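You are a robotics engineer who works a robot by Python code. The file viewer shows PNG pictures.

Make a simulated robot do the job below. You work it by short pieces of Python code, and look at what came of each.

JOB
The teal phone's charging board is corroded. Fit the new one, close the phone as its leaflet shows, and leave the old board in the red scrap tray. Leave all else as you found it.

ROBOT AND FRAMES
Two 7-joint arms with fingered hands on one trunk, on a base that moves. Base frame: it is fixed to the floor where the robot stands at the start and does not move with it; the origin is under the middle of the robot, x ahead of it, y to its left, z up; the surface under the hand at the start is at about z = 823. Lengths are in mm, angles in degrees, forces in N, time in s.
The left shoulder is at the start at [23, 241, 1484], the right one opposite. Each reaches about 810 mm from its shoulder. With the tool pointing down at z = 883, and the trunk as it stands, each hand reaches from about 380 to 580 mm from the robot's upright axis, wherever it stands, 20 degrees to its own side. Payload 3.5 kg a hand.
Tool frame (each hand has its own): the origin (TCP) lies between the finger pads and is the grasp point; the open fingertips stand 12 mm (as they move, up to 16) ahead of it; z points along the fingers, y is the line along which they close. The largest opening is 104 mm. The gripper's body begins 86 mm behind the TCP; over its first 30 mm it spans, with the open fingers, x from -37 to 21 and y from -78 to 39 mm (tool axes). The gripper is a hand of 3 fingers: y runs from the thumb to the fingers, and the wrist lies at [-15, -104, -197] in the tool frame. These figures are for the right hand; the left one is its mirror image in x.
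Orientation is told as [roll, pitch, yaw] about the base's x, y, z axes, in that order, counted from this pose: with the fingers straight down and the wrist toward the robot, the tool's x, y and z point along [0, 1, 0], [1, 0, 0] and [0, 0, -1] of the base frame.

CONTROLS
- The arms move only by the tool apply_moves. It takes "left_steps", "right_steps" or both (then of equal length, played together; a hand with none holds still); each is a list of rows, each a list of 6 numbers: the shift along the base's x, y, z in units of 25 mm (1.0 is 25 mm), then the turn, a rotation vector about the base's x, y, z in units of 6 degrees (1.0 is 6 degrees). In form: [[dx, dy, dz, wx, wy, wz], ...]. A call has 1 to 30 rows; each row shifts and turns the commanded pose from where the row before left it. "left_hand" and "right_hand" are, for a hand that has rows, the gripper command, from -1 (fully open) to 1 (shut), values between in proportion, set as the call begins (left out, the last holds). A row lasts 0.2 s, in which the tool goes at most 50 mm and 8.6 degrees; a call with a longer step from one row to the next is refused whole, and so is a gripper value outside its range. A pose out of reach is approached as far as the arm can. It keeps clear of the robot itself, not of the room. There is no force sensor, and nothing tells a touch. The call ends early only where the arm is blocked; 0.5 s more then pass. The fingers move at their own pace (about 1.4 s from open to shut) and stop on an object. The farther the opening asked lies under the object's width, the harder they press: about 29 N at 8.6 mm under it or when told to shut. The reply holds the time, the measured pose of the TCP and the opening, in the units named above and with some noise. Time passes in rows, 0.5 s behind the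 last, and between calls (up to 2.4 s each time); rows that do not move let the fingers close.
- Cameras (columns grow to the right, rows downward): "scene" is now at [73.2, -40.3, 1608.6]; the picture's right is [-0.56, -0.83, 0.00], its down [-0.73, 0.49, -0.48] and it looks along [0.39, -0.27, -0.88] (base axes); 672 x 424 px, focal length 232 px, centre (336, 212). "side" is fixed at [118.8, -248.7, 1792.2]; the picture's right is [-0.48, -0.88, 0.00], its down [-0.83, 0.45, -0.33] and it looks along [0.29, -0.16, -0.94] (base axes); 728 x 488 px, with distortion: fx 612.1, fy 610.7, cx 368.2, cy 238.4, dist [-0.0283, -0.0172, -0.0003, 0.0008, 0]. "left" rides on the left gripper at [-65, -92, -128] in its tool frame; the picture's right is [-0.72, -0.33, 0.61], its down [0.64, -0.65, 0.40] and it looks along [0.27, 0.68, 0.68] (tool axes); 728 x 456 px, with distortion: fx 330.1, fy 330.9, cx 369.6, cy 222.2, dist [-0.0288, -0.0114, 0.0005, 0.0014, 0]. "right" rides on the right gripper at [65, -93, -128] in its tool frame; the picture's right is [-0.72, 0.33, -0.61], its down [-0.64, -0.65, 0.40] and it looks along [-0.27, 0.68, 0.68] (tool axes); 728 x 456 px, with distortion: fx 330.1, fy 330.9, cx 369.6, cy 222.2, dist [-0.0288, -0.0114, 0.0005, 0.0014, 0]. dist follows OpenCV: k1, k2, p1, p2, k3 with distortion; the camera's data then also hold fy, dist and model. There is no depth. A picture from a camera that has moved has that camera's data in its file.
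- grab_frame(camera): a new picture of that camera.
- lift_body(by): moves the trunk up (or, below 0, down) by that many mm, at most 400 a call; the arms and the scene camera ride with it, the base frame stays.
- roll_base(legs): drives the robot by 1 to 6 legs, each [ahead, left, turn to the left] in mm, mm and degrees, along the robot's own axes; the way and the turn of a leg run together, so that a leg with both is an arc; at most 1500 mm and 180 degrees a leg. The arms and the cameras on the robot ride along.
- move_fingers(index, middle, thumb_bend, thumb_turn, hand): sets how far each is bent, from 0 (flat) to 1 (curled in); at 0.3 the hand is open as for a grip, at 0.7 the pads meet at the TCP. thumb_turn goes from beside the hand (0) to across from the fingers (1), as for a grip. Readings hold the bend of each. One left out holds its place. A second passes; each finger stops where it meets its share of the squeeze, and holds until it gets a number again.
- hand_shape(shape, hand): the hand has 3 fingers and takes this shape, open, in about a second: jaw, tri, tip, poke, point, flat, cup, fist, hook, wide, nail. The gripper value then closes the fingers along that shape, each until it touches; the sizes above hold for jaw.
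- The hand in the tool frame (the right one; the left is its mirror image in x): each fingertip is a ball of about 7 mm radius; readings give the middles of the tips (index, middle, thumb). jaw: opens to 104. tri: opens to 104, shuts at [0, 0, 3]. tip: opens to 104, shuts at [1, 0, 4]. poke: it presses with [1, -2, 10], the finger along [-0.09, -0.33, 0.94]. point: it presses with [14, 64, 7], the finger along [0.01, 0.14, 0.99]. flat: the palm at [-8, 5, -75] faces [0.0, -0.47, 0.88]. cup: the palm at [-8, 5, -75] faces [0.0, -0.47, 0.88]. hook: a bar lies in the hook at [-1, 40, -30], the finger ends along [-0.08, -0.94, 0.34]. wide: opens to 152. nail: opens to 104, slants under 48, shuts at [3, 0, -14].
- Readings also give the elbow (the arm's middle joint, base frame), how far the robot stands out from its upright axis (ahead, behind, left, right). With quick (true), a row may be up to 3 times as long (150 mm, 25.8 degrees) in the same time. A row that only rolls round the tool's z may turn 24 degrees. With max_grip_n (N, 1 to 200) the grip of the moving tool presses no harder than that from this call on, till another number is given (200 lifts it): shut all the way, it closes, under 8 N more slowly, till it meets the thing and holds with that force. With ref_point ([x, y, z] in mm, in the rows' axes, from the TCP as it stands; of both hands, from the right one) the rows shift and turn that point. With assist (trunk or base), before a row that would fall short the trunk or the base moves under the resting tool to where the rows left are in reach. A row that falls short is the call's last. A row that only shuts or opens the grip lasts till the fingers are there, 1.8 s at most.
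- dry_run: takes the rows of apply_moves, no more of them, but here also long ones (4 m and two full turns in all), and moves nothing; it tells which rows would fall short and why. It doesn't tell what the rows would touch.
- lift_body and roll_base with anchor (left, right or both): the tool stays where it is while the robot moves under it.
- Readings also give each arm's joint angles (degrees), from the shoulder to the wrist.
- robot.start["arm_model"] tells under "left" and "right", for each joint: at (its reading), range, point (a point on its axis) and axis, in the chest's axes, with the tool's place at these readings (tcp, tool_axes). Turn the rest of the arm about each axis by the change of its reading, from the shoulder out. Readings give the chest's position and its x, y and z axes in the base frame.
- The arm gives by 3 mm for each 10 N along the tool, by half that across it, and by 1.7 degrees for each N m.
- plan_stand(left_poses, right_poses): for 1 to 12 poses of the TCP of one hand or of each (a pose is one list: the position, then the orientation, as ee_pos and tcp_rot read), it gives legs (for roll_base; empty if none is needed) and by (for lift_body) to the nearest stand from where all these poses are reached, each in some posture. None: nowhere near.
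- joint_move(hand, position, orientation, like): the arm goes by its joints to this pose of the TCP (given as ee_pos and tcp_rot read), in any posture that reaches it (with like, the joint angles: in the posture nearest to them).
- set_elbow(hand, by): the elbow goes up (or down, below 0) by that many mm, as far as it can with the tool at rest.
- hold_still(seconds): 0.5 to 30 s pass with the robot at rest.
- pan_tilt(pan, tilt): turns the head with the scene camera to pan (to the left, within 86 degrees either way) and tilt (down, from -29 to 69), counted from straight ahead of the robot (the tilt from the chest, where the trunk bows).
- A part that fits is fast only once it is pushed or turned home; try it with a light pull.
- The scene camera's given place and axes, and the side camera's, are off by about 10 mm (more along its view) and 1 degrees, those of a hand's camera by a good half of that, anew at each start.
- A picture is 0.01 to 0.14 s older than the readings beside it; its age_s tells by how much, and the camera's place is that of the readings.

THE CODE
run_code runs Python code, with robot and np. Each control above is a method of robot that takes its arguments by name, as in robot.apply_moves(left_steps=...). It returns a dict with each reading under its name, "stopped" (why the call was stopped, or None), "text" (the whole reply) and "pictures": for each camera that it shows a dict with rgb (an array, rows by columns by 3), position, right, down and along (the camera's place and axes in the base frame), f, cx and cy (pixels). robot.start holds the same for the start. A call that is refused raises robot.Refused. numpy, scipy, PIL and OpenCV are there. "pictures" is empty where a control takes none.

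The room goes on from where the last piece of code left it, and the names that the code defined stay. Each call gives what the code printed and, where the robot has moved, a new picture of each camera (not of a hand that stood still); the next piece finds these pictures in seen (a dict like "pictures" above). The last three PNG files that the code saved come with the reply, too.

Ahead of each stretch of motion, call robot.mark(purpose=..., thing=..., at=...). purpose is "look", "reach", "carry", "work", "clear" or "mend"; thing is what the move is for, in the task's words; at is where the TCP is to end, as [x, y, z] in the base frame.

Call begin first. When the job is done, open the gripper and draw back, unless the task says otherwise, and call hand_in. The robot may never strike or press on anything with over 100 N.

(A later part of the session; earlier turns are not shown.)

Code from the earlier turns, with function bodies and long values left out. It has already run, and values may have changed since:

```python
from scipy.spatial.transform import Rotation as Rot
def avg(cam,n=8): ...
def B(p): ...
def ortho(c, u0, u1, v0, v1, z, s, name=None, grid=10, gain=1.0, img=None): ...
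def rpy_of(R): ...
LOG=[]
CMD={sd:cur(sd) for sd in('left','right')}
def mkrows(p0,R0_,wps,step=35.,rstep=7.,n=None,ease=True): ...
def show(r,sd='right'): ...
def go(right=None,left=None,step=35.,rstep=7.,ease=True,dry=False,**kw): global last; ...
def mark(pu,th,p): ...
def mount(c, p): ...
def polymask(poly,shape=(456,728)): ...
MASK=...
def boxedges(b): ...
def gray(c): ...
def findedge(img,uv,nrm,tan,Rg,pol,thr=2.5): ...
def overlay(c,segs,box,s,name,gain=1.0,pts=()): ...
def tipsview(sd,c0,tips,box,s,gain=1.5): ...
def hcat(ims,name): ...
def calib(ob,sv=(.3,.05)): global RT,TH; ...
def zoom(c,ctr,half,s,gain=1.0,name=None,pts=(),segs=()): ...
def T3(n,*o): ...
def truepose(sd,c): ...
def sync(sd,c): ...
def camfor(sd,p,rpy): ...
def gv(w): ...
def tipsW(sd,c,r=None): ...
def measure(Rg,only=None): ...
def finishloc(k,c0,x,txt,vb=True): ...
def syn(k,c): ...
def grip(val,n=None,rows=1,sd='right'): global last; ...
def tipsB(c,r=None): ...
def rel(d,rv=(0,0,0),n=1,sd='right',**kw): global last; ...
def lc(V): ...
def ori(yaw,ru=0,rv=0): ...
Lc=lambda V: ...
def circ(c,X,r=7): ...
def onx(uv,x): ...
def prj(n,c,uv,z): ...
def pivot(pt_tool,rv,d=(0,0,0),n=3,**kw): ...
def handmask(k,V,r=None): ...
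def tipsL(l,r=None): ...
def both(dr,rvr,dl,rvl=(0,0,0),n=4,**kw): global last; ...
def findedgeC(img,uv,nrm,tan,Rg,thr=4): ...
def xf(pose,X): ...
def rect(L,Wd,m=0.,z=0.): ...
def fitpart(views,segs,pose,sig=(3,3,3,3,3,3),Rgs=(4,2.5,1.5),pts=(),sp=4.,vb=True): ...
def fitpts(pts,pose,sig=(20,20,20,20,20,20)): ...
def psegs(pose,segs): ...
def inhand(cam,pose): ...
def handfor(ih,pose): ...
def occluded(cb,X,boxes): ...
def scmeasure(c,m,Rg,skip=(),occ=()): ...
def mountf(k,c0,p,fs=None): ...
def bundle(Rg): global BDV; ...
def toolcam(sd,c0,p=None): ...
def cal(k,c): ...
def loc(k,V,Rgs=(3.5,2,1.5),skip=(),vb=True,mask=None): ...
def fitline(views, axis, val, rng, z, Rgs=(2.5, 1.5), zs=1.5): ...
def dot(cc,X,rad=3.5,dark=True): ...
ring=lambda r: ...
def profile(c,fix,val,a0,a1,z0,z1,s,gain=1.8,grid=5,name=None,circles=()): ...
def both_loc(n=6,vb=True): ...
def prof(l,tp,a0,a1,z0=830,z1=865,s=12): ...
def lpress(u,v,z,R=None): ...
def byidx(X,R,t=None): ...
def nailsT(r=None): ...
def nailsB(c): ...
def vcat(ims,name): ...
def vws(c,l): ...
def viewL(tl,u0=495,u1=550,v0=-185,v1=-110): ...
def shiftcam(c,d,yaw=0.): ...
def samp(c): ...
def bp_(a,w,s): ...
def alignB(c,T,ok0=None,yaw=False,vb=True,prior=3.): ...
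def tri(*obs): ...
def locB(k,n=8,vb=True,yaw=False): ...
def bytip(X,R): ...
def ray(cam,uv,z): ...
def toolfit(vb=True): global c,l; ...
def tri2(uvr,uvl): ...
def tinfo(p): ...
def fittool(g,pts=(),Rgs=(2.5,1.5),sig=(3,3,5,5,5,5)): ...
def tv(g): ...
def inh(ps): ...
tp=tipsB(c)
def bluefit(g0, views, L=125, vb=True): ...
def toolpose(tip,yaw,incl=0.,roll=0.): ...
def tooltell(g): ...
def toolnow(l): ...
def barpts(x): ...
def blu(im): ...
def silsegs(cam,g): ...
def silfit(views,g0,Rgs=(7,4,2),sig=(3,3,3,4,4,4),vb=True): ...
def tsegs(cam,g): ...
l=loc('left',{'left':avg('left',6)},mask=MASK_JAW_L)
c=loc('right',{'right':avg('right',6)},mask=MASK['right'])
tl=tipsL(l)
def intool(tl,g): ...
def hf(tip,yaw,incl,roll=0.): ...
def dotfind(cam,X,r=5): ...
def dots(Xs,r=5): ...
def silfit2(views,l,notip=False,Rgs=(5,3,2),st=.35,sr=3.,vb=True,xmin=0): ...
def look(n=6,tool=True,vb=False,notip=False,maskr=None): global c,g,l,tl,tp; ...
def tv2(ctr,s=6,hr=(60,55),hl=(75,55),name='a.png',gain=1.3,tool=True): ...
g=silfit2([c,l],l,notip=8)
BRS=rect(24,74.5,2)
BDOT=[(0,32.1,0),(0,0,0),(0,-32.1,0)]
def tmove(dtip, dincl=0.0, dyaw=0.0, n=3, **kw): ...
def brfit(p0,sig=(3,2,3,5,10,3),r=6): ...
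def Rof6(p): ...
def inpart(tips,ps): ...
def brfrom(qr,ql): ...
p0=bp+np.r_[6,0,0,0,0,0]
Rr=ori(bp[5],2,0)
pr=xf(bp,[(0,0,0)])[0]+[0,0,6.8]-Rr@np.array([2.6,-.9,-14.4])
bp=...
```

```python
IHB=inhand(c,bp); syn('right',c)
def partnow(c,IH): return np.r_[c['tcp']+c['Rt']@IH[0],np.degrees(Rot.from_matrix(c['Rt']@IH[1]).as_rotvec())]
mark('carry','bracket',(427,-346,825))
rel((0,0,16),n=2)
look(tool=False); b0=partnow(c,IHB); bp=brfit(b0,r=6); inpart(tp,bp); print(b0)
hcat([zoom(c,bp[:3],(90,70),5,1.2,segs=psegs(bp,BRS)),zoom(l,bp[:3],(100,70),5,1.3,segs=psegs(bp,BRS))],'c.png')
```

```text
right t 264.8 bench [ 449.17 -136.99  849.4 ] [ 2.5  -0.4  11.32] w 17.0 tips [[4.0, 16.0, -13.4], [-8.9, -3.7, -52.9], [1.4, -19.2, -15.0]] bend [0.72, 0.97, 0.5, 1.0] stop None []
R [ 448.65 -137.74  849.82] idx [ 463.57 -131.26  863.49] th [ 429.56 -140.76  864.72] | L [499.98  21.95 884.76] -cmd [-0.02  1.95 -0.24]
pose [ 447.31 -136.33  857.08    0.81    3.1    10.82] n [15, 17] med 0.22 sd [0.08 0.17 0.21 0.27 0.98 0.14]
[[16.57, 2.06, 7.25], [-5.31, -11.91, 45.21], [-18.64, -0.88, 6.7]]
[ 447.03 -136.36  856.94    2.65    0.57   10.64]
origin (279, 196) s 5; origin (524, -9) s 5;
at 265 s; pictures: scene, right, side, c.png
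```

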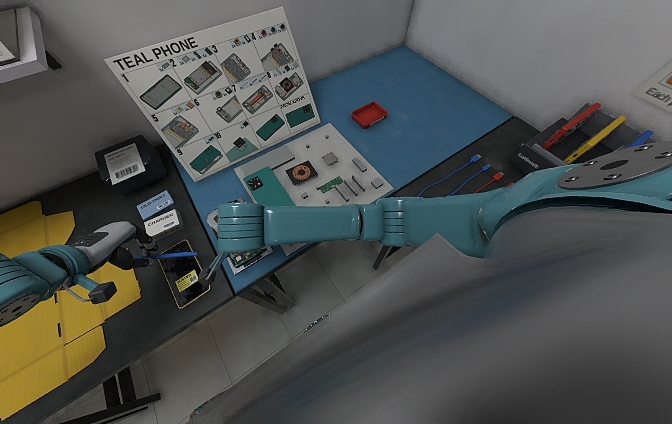

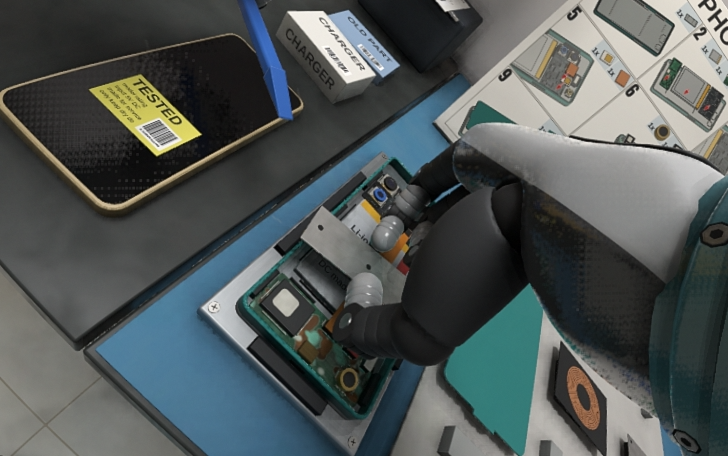

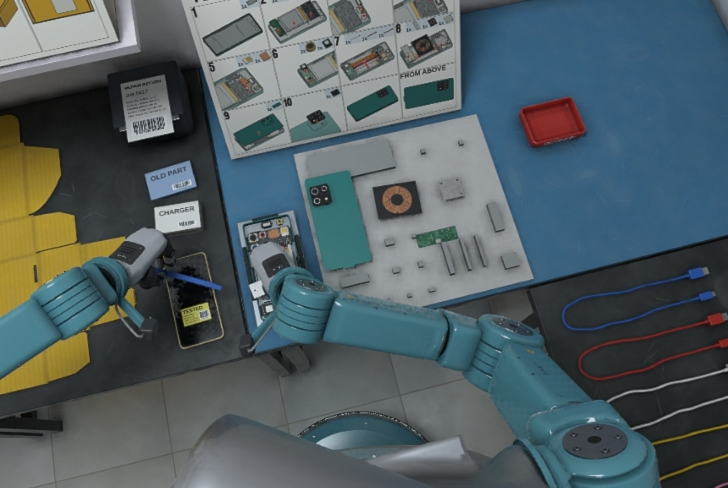

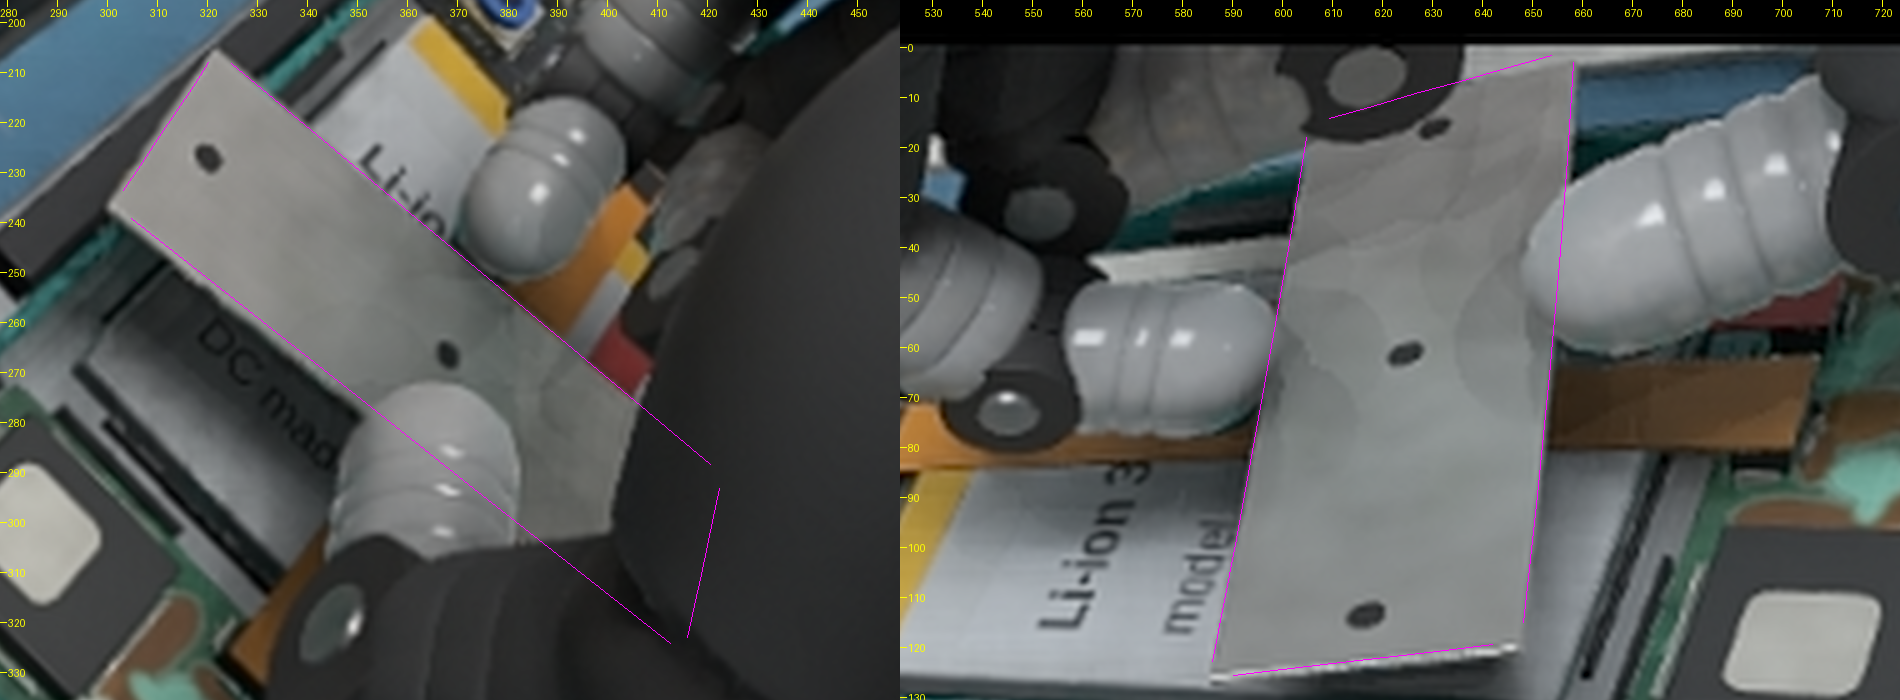

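```python
syn('right',c); syn('left',l)
p1,R1=handfor(IHB,np.r_[426,-346,838.5,0,0,0])
pL,RL=hf((467,-128,848),90,9.5,-4.8); print(pL,rpy_of(RL))
go(right=[(c['tcp']+[-4,-40,3],ori(8,2,0)),(p1+[0,25,14],R1),(p1,R1)],left=[((490,15,882),ori(-20)),(pL+[0,15,8],RL),(pL,RL)],step=32)
look(); b0=partnow(c,IHB); print(b0)
hcat([zoom(c,b0[:3],(90,70),5,1.2,segs=psegs(b0,BRS)),zoom(l,(467,-145,837),(120,80),4,1.3,segs=tsegs(l,g))],'c.png')
```

```text
[469.96 -36.06 871.07] [10.65 -2.69 -1.24]
right t 266.8 bench [ 424.53 -349.67  830.8 ] [-0.5  -0.8   0.62] w 17.0 tips [[4.0, 16.0, -13.4], [-8.9, -3.7, -52.9], [1.4, -19.2, -15.0]] bend [0.72, 0.97, 0.5, 1.0] stop None []
left t 266.8 bench [470.99 -38.85 871.3 ] [10.5  -2.7  -1.38] w 2.1 tips [[-6.3, 5.5, 3.8], [11.2, 6.1, 4.3], [1.2, -11.5, 2.9]] bend [0.7, 0.7, 0.66, 1.0] stop None []
R [ 426.4  -350.47  831.49] idx [ 442.18 -346.16  845.05] th [ 407.   -349.17  846.23] | L [469.41 -38.29 871.16] -cmd [-0.56 -2.23  0.08]
sil n [63] med 0.23 x [-0.82 -0.25  0.05  0.62 -2.5  -2.1 ] tool tip [ 462.88 -130.2   852.89] yaw 88.0 incl 6.7 roll -4.4
[ 425.02 -348.46  838.52   -0.23   -0.03    0.02]
origin (278, 197) s 5; origin (462, 75) s 4;
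at 267 s; pictures: scene, right, left, side, c.png
```

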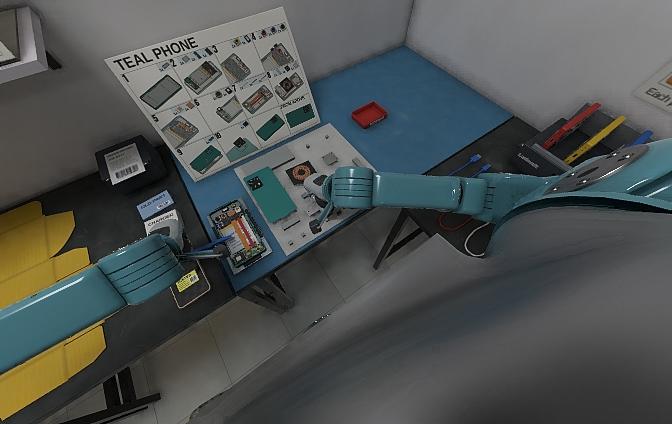

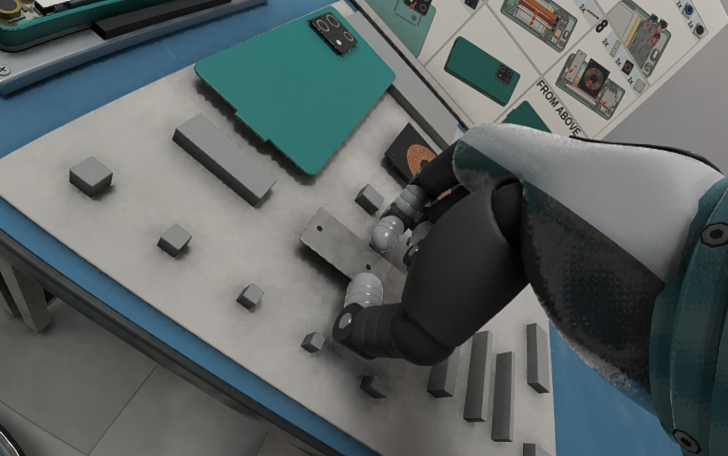

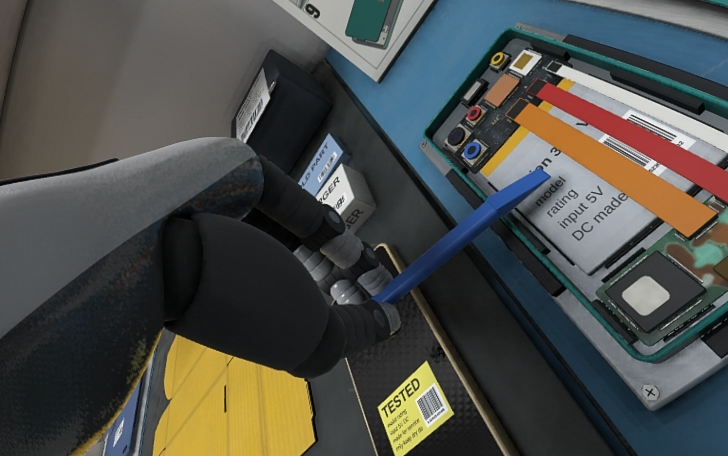

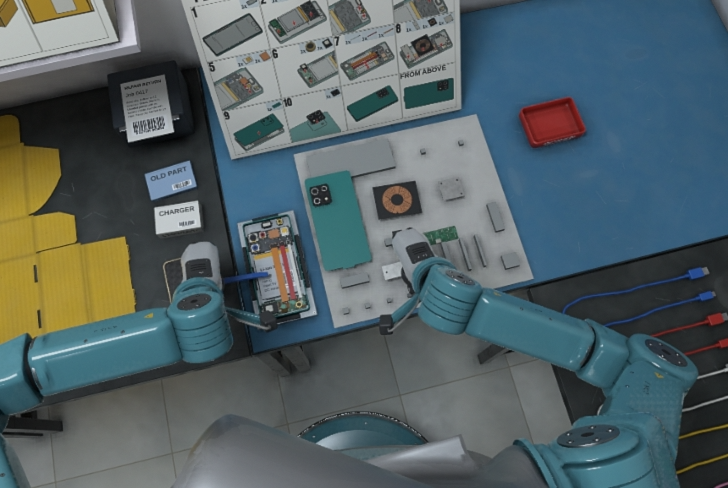

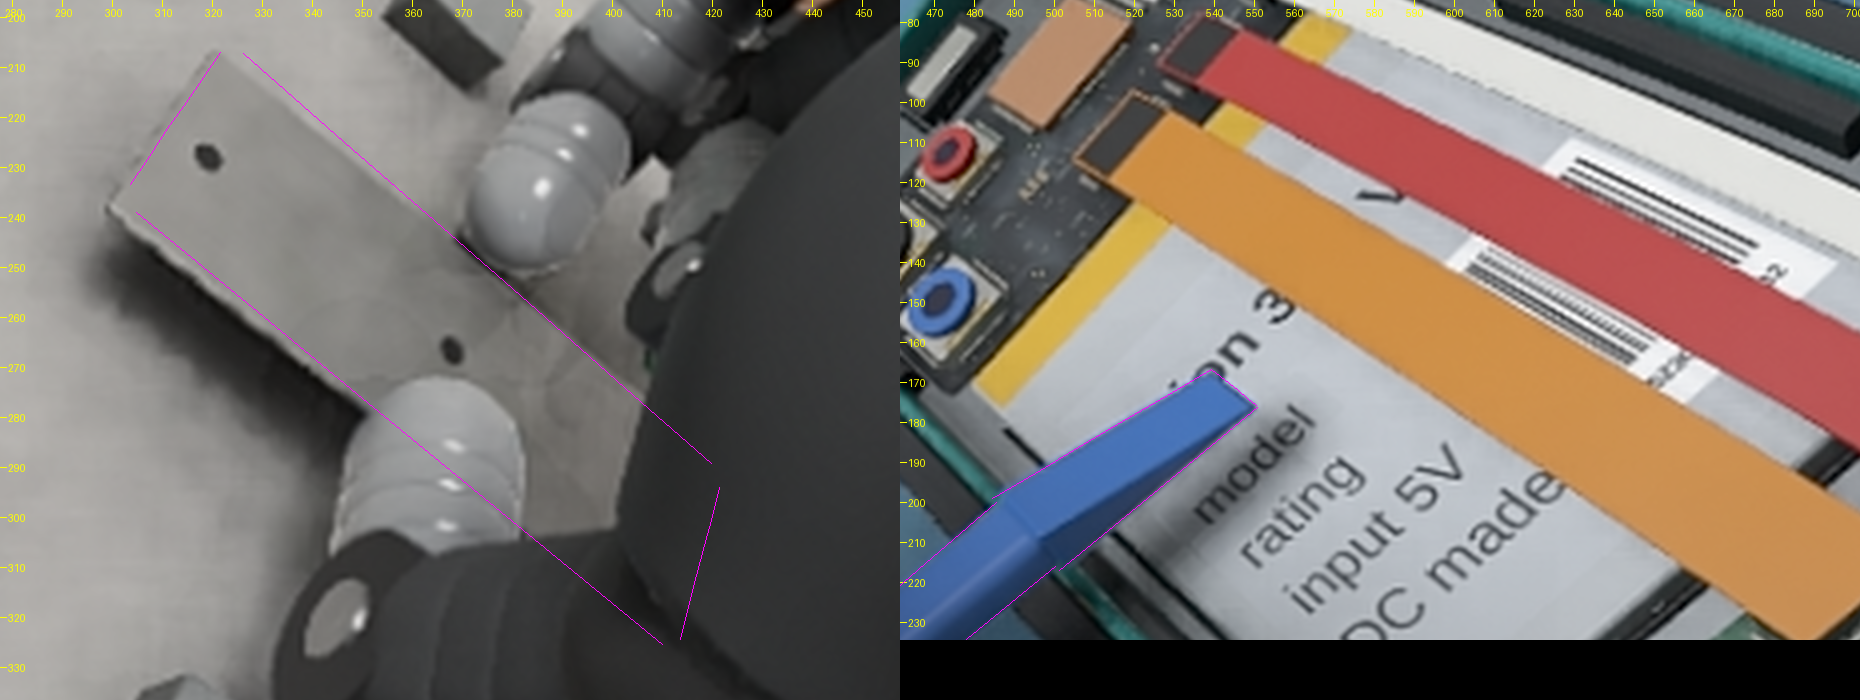

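```python
rel((.5,1.8,-5.5),n=2)
c=loc('right',{'right':avg('right',4)},mask=MASK['right']); print(partnow(c,IHB))
mark('clear','bracket',c['tcp']+[0,0,20])
grip(gv(31),3,3,'right')
c=loc('right',{'right':avg('right',6)},mask=MASK['right']); tp=tipsB(c); b0=partnow(c,IHB)
def brfit1(p0,cam,sig=(3,3,.3,1,1,4),r=6):
    p0=np.array(p0,float)
    pts=[(cam,X,np.array(dotfind(cam,xf(p0,X),r))) for X in BDOT[:2] if dotfind(cam,xf(p0,X),r)]
    return fitpart([(cam,MASK['right'])],BRS,p0,sig=sig,Rgs=(5,2.5,1.5),pts=pts)
b0[2]=832.9; bp=brfit1(b0,c,r=9); inpart(tp,bp)
zoom(c,b0[:3],(90,70),7,1.2,'c.png',segs=psegs(bp,BRS))
```

```text
right t 267.7 bench [ 427.61 -347.61  825.8 ] [-0.5  -0.8   0.62] w 17.5 tips [[4.0, 16.0, -13.4], [-8.9, -3.7, -52.9], [1.4, -19.2, -15.0]] bend [0.72, 0.97, 0.5, 1.0] stop None []
right n 92 med 0.05 sd [0.13 0.1  0.06] TCP [ 427.88 -348.52  826.48] [-0.56 -0.7   0.72] -cmd [ 0.01 -2.33  0.51]
[ 426.51 -346.5   833.5    -0.26   -0.      0.05]
right t 269.3 bench [ 426.79 -348.03  825.4 ] [-0.5  -0.8   0.62] w 31.5 tips [[1.4, 23.0, -14.1], [-9.1, -3.5, -46.2], [1.3, -24.1, -14.7]] bend [0.7, 0.93, 0.5, 1.0] stop None []
right n 93 med 0.06 sd [0.13 0.1  0.06] TCP [ 427.83 -348.5   825.5 ] [-0.58 -0.68  0.68] -cmd [-0.05 -2.31 -0.47]
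pose [ 426.1  -346.38  833.09    0.68   -1.09    0.59] n [28] med 0.11 sd [0.25 0.17 0.28 0.65 0.34 0.57]
[[24.66, -0.48, 6.29], [-1.58, -10.32, 38.81], [-22.43, -0.65, 7.24]]
origin (279, 197) s 7;
at 269 s; pictures: scene, right, side, c.png
```

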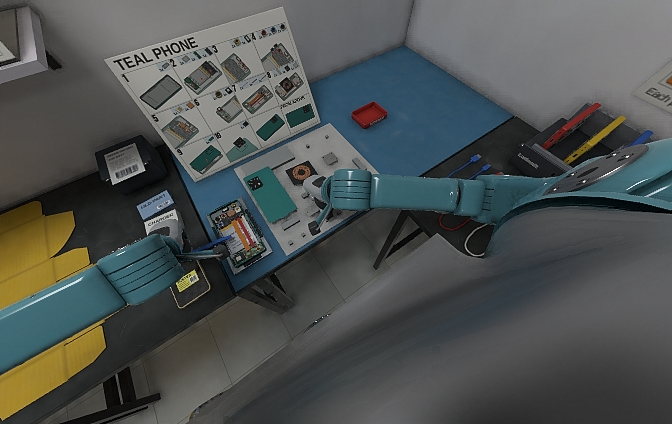

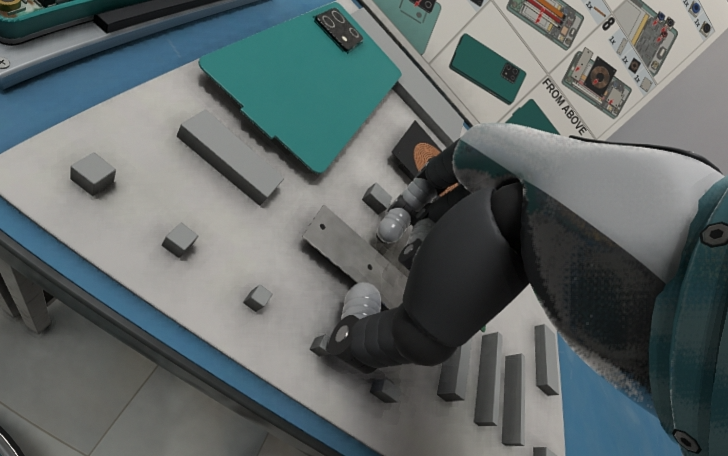

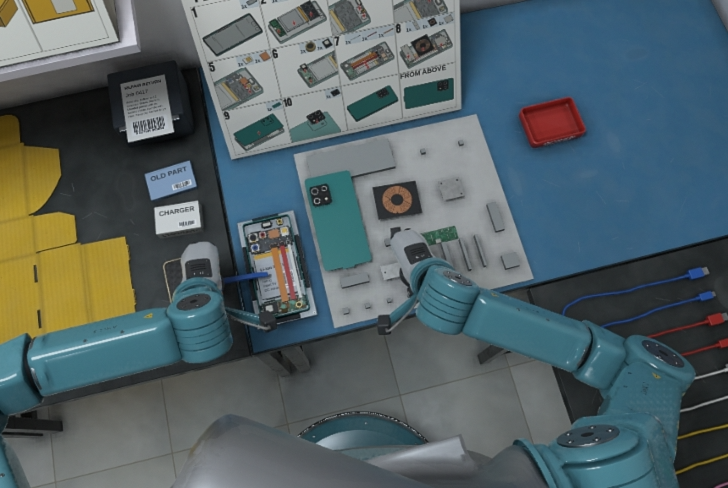

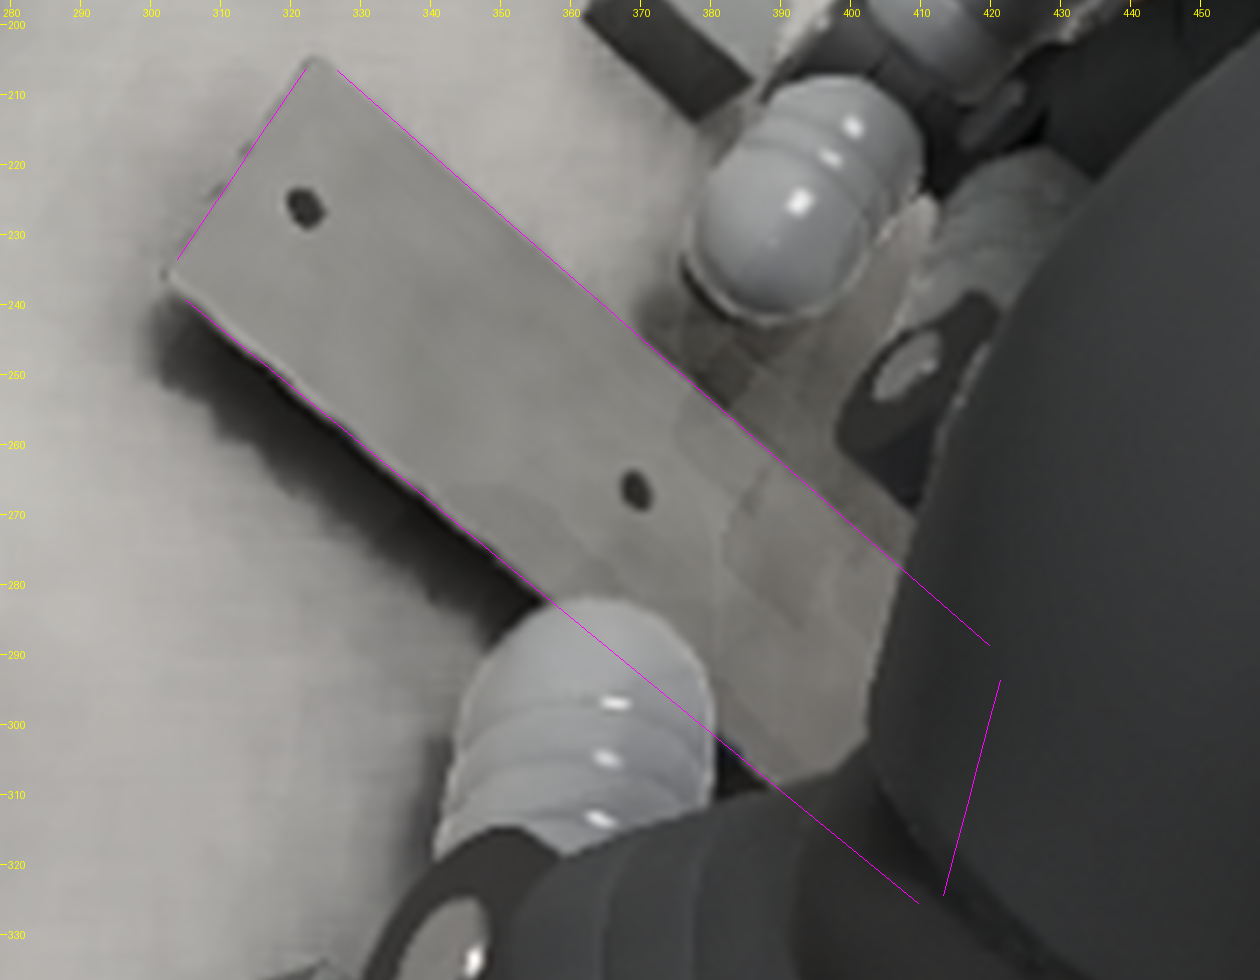

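```python
BRREST=(c['tcp'].copy(),c['Rt'].copy(),bp.copy())
lb=locB('left',10); l=loc('left',{'left':avg('left',8)},mask=MASK['left']); print('shift',l['tcp']-lb['tcp'])
a=ortho(l,495,530,-182,-132,836.5,16,None,grid=5,gain=1.3); b=ortho(l,405,440,-182,-132,836.5,16,None,grid=5,gain=1.3); hcat([a,b],'a.png')
hcat([zoom(l,(420,-145,835),(45,40),10,1.5),zoom(l,(512,-150,835),(40,40),10,1.5)],'b.png')
```

```text
batt fit d [-2.16 -0.62 -1.08 -0.  ] rms 0.20 used 0.68
left TCP [468.6  -38.08 871.62] [10.46 -2.7  -1.45] -cmd [-1.36 -2.02  0.55]
left n 38 med 0.10 sd [0.15 0.18 0.19] TCP [469.41 -38.01 871.45] [10.45 -2.67 -1.49] -cmd [-0.55 -1.95  0.38]
shift [ 0.81  0.07 -0.17]
origin (646, 186) s 10; origin (485, 67) s 10;
at 269 s; pictures: a.png, b.png
```

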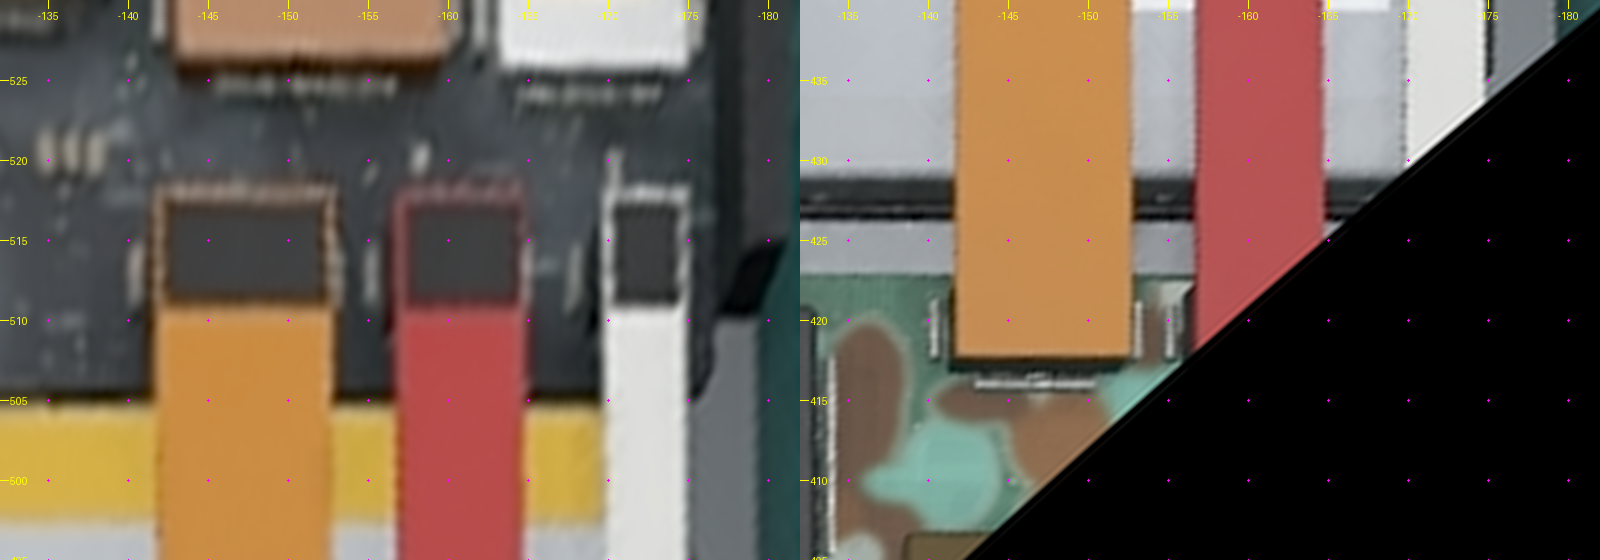

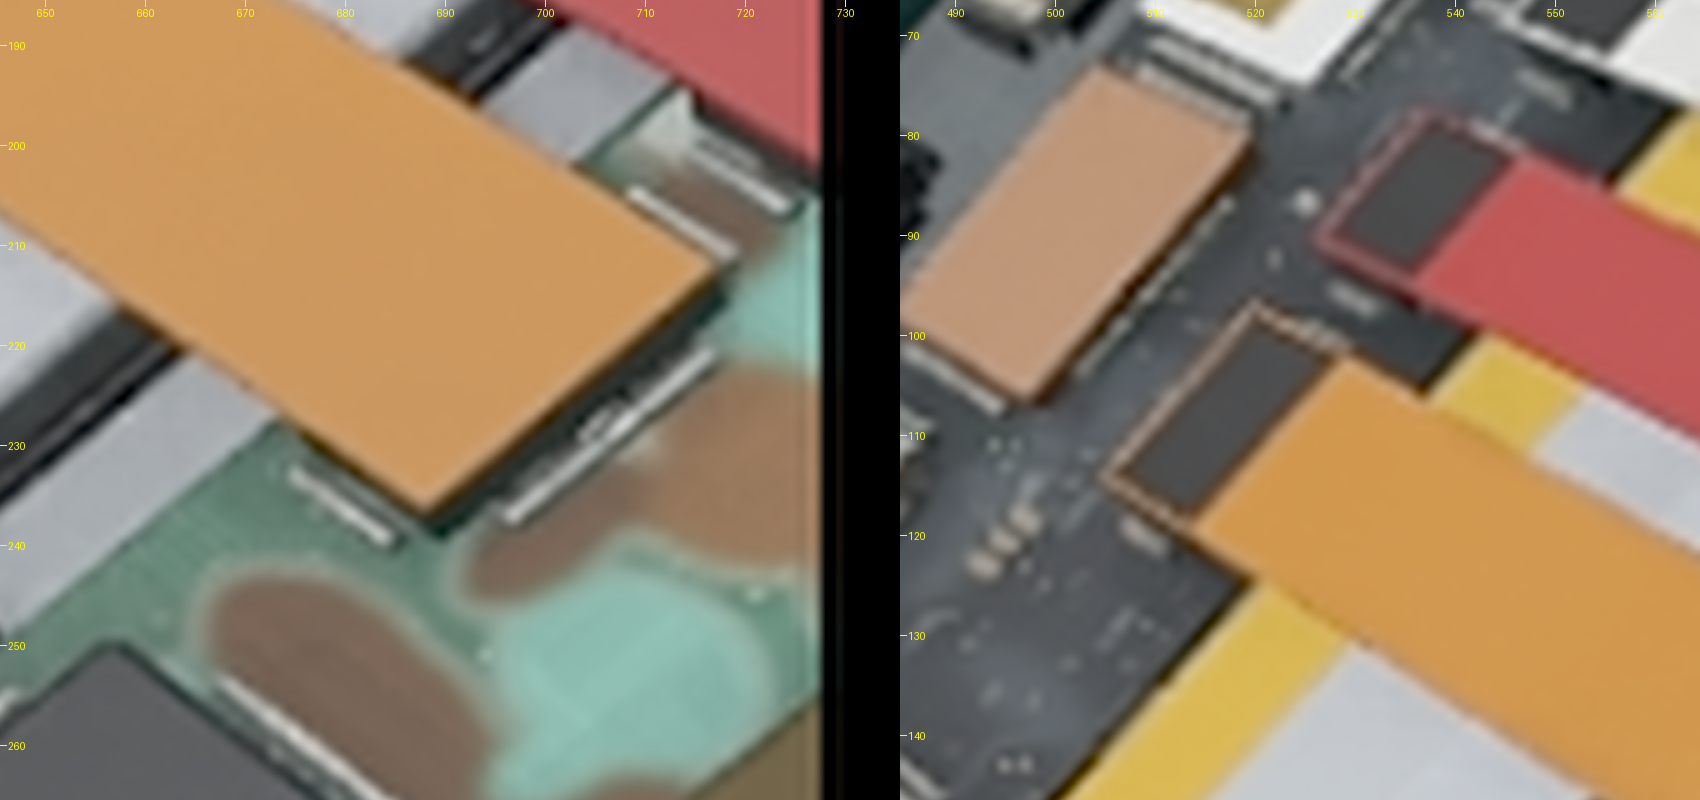

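```python
syn('right',c); syn('left',l)
pL,RL=hf((468.3,-136.5,838.0),90,10.5,-4.8)
mark('work','orange flex cable',pL)
go(right=[(c['tcp']+[-1.2,0,14],c['Rt']),((436,-365,868),ori(15)),((450,-395,890),ori(50))],left=[(pL+[0,1,4],RL),(pL,RL)],step=25)
def lookL(n=8,notip=False,both_=True):
    global c,l,g,tp,tl
    V={k:avg(k,n) for k in('right','left')}
    c=loc('right',V,vb=False,mask=MASK['right']); l=loc('left',V,vb=False,mask=MASK['left']); tp=tipsB(c); tl=tipsL(l)
    print('L',l['tcp'],'-cmd',l['tcp']-B(CMD['left'][0]),end=' model: '); tooltell(toolnow(l))
    g=silfit2([c,l] if both_ else [l],l,notip=notip,sr=2. if both_ else .5)
lookL(); tv2((468,-142,837),hr=(40,35),hl=(60,45),s=8)
```

```text
right t 271.6 bench [ 449.83 -392.11  887.7 ] [-0.1  -0.2  49.82] w 31.5 tips [[1.4, 23.0, -14.1], [-9.1, -3.5, -46.2], [1.3, -24.1, -14.7]] bend [0.7, 0.93, 0.5, 1.0] stop None []
left t 271.6 bench [472.29 -44.92 861.3 ] [11.5  -2.7  -0.88] w 2.1 tips [[-6.3, 5.5, 3.8], [11.2, 6.1, 4.3], [1.2, -11.5, 2.9]] bend [0.7, 0.7, 0.66, 1.0] stop None []
L [471.72 -44.78 862.23] -cmd [ 0.46  0.2  -0.45] model: tool tip [ 469.21 -136.36  837.71] yaw 90.3 incl 10.4 roll -4.7
sil n [18, 58] med 0.30 x [ 0.01 -0.29  0.04  0.4  -0.31 -0.16] tool tip [ 468.72 -136.49  838.29] yaw 90.1 incl 10.1 roll -4.3
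origin (247, -1) s 8; origin (498, 118) s 8;
at 272 s; pictures: scene, right, left, side, a.png
```

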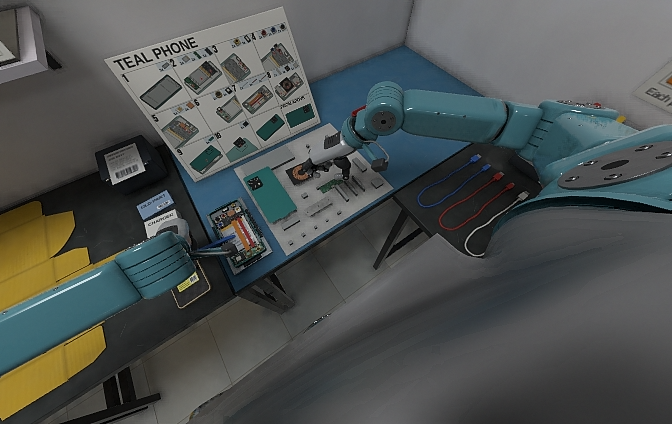

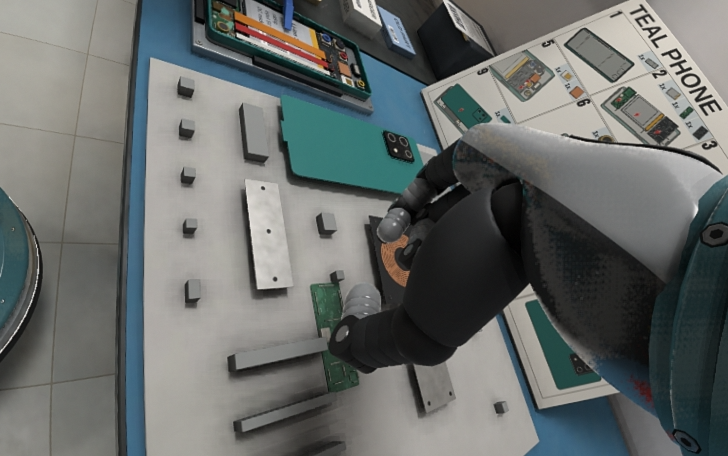

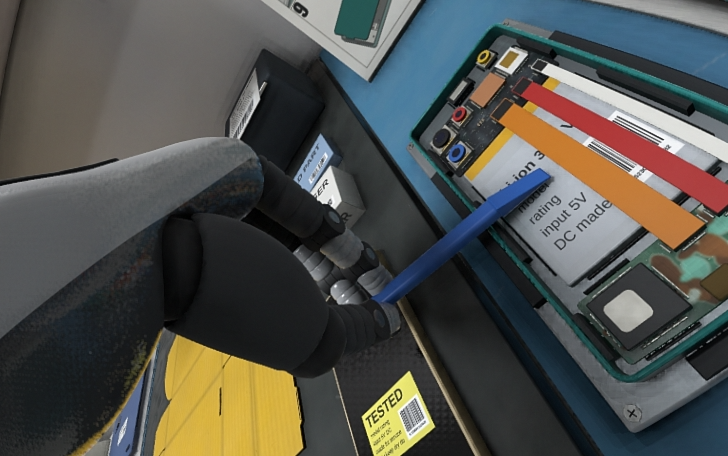

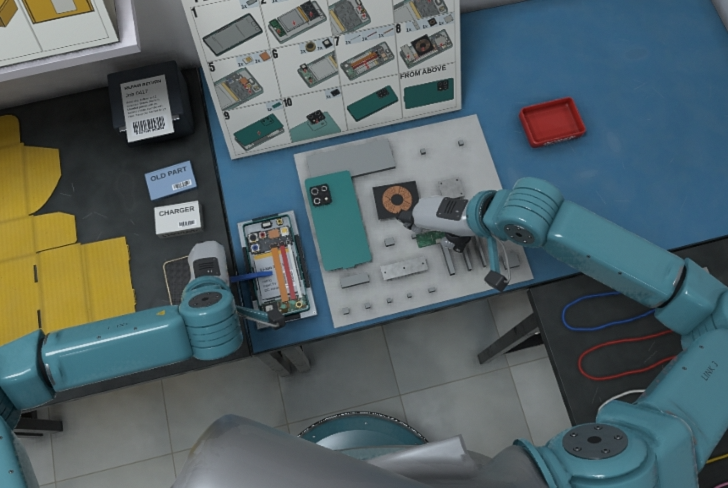

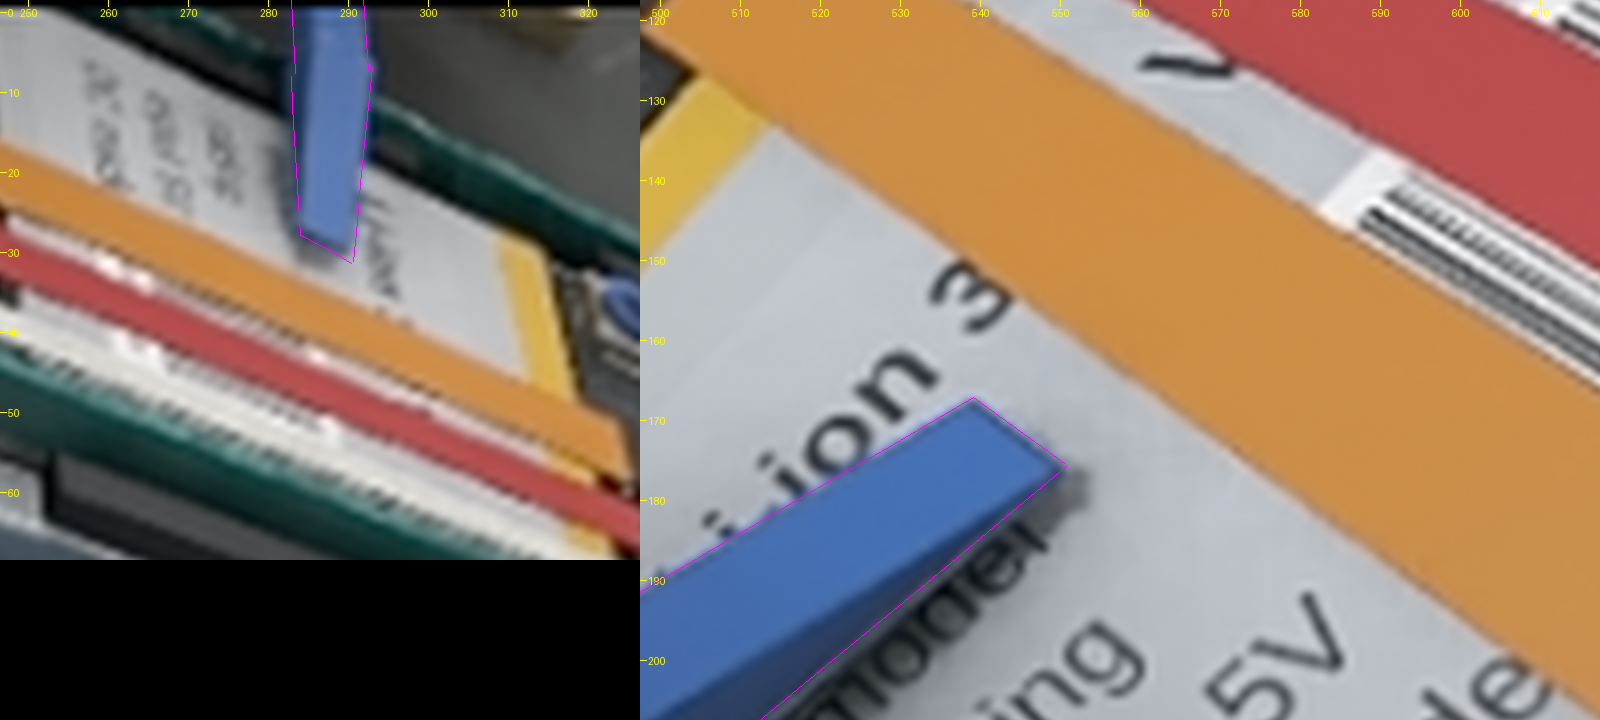

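```python
rel((-.4,-2,-3.2),n=2,sd='left')
lookL(); a=zoom(l,(468,-142,837),(45,35),9,1.3,segs=tsegs(l,g))
rel((0,-5.5,0),n=3,sd='left')
lookL(notip=6); b=zoom(l,(468,-142,837),(45,35),9,1.3,segs=tsegs(l,g)); hcat([a,b],'a.png')
```

```text
left t 272.4 bench [472.2  -47.32 859.  ] [11.5  -2.7  -0.88] w 2.1 tips [[-6.3, 5.5, 3.8], [11.2, 6.1, 4.3], [1.2, -11.5, 2.9]] bend [0.7, 0.7, 0.66, 1.0] stop None []
L [471.58 -47.05 859.51] -cmd [ 0.72 -0.07  0.03] model: tool tip [ 468.99 -138.63  835.03] yaw 90.2 incl 10.4 roll -4.6
sil n [19, 60] med 0.26 x [-0.14 -0.32  0.02  0.6  -0.61 -0.4 ] tool tip [ 468.13 -138.73  836.13] yaw 89.9 incl 9.7 roll -4.1
origin (505, 130) s 9; left t 273.4 bench [471.91 -50.92 858.8 ] [11.6  -2.8  -0.98] w 2.1 tips [[-6.3, 5.5, 3.8], [11.2, 6.1, 4.3], [1.2, -11.5, 2.9]] bend [0.7, 0.7, 0.66, 1.0] stop None []
L [471.12 -50.97 859.37] -cmd [ 0.26  1.51 -0.1 ] model: tool tip [ 468.8  -142.57  834.92] yaw 90.4 incl 10.4 roll -4.6
sil n [14, 54] med 0.33 x [-0.04 -0.37 -0.02 -0.09 -0.95 -1.07] tool tip [ 466.78 -142.89  836.62] yaw 89.4 incl 9.3 roll -4.9
origin (498, 137) s 9;
at 273 s; pictures: scene, left, side, a.png
```

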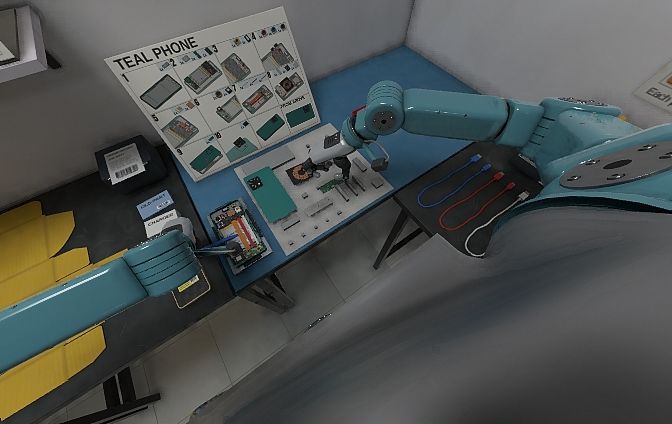

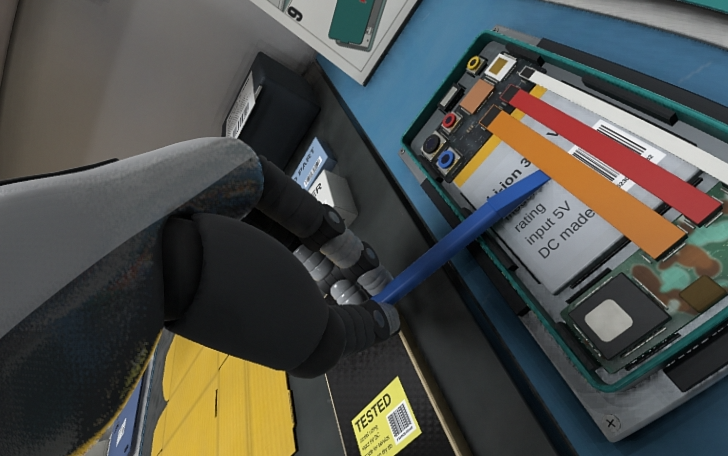

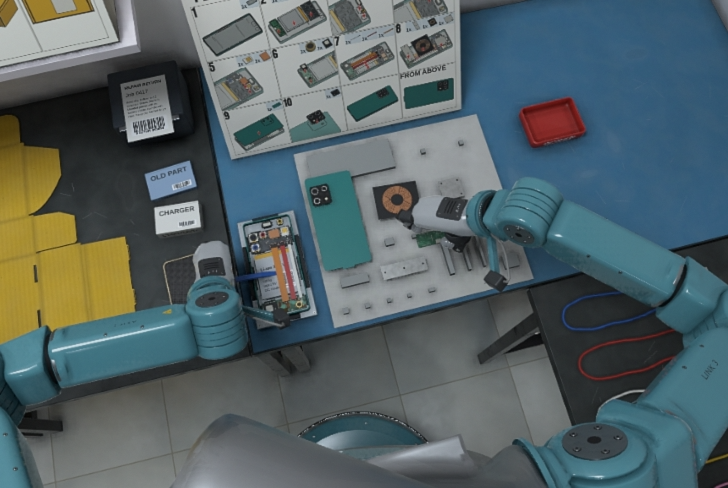

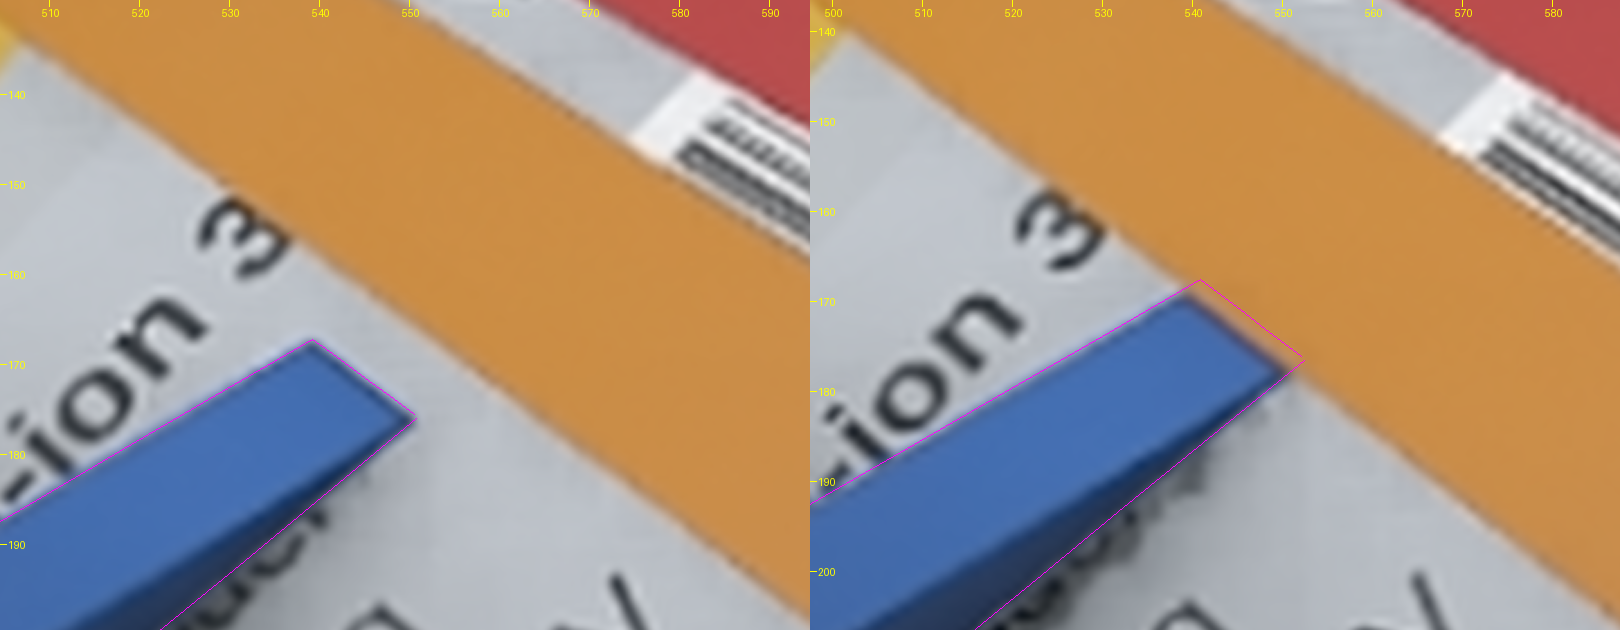

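```python
lb=locB('left',10); print('shift',l['tcp']-lb['tcp'])
pv=LOG[-2]['pictures']['left']
hcat([zoom(pv,(515,190),(45,35),10,1.3),zoom(l,(515,190),(45,35),10,1.3)],'a.png')
hcat([zoom(c,(468,-142,837),(25,20),16,1.3),ortho(l,455,480,-160,-130,836.2,25,None,grid=5)],'b.png')
```

```text
batt fit d [-0.63 -0.41 -1.06 -0.  ] rms 0.21 used 0.70
left TCP [470.42 -50.83 859.71] [11.53 -2.77 -0.89] -cmd [-0.45  1.65  0.24]
shift [ 0.7  -0.14 -0.34]
Traceback (most recent call last):
  File "code210", line 2, in <module>
    pv=LOG[-2]['pictures']['left']
       ~~~~~~~~~~~~~~~~~~~^^^^^^^^
KeyError: 'left'
at 273 s; pictures: none, as the robot has not moved
```

```python
pv=[r for r in LOG if 'left' in r['pictures']][-1]['pictures']['left'] if any('left' in r['pictures'] for r in LOG) else None
hcat([zoom(l,(515,190),(45,35),10,1.3,segs=tsegs(l,toolnow(l)))],'a.png')
hcat([zoom(c,(468,-142,837),(25,20),16,1.3),ortho(l,455,480,-160,-130,836.2,25,None,grid=5)],'b.png')
```

```text
origin (470, 155) s 10; origin (261, 14) s 16;
at 273 s; pictures: a.png, b.png
```

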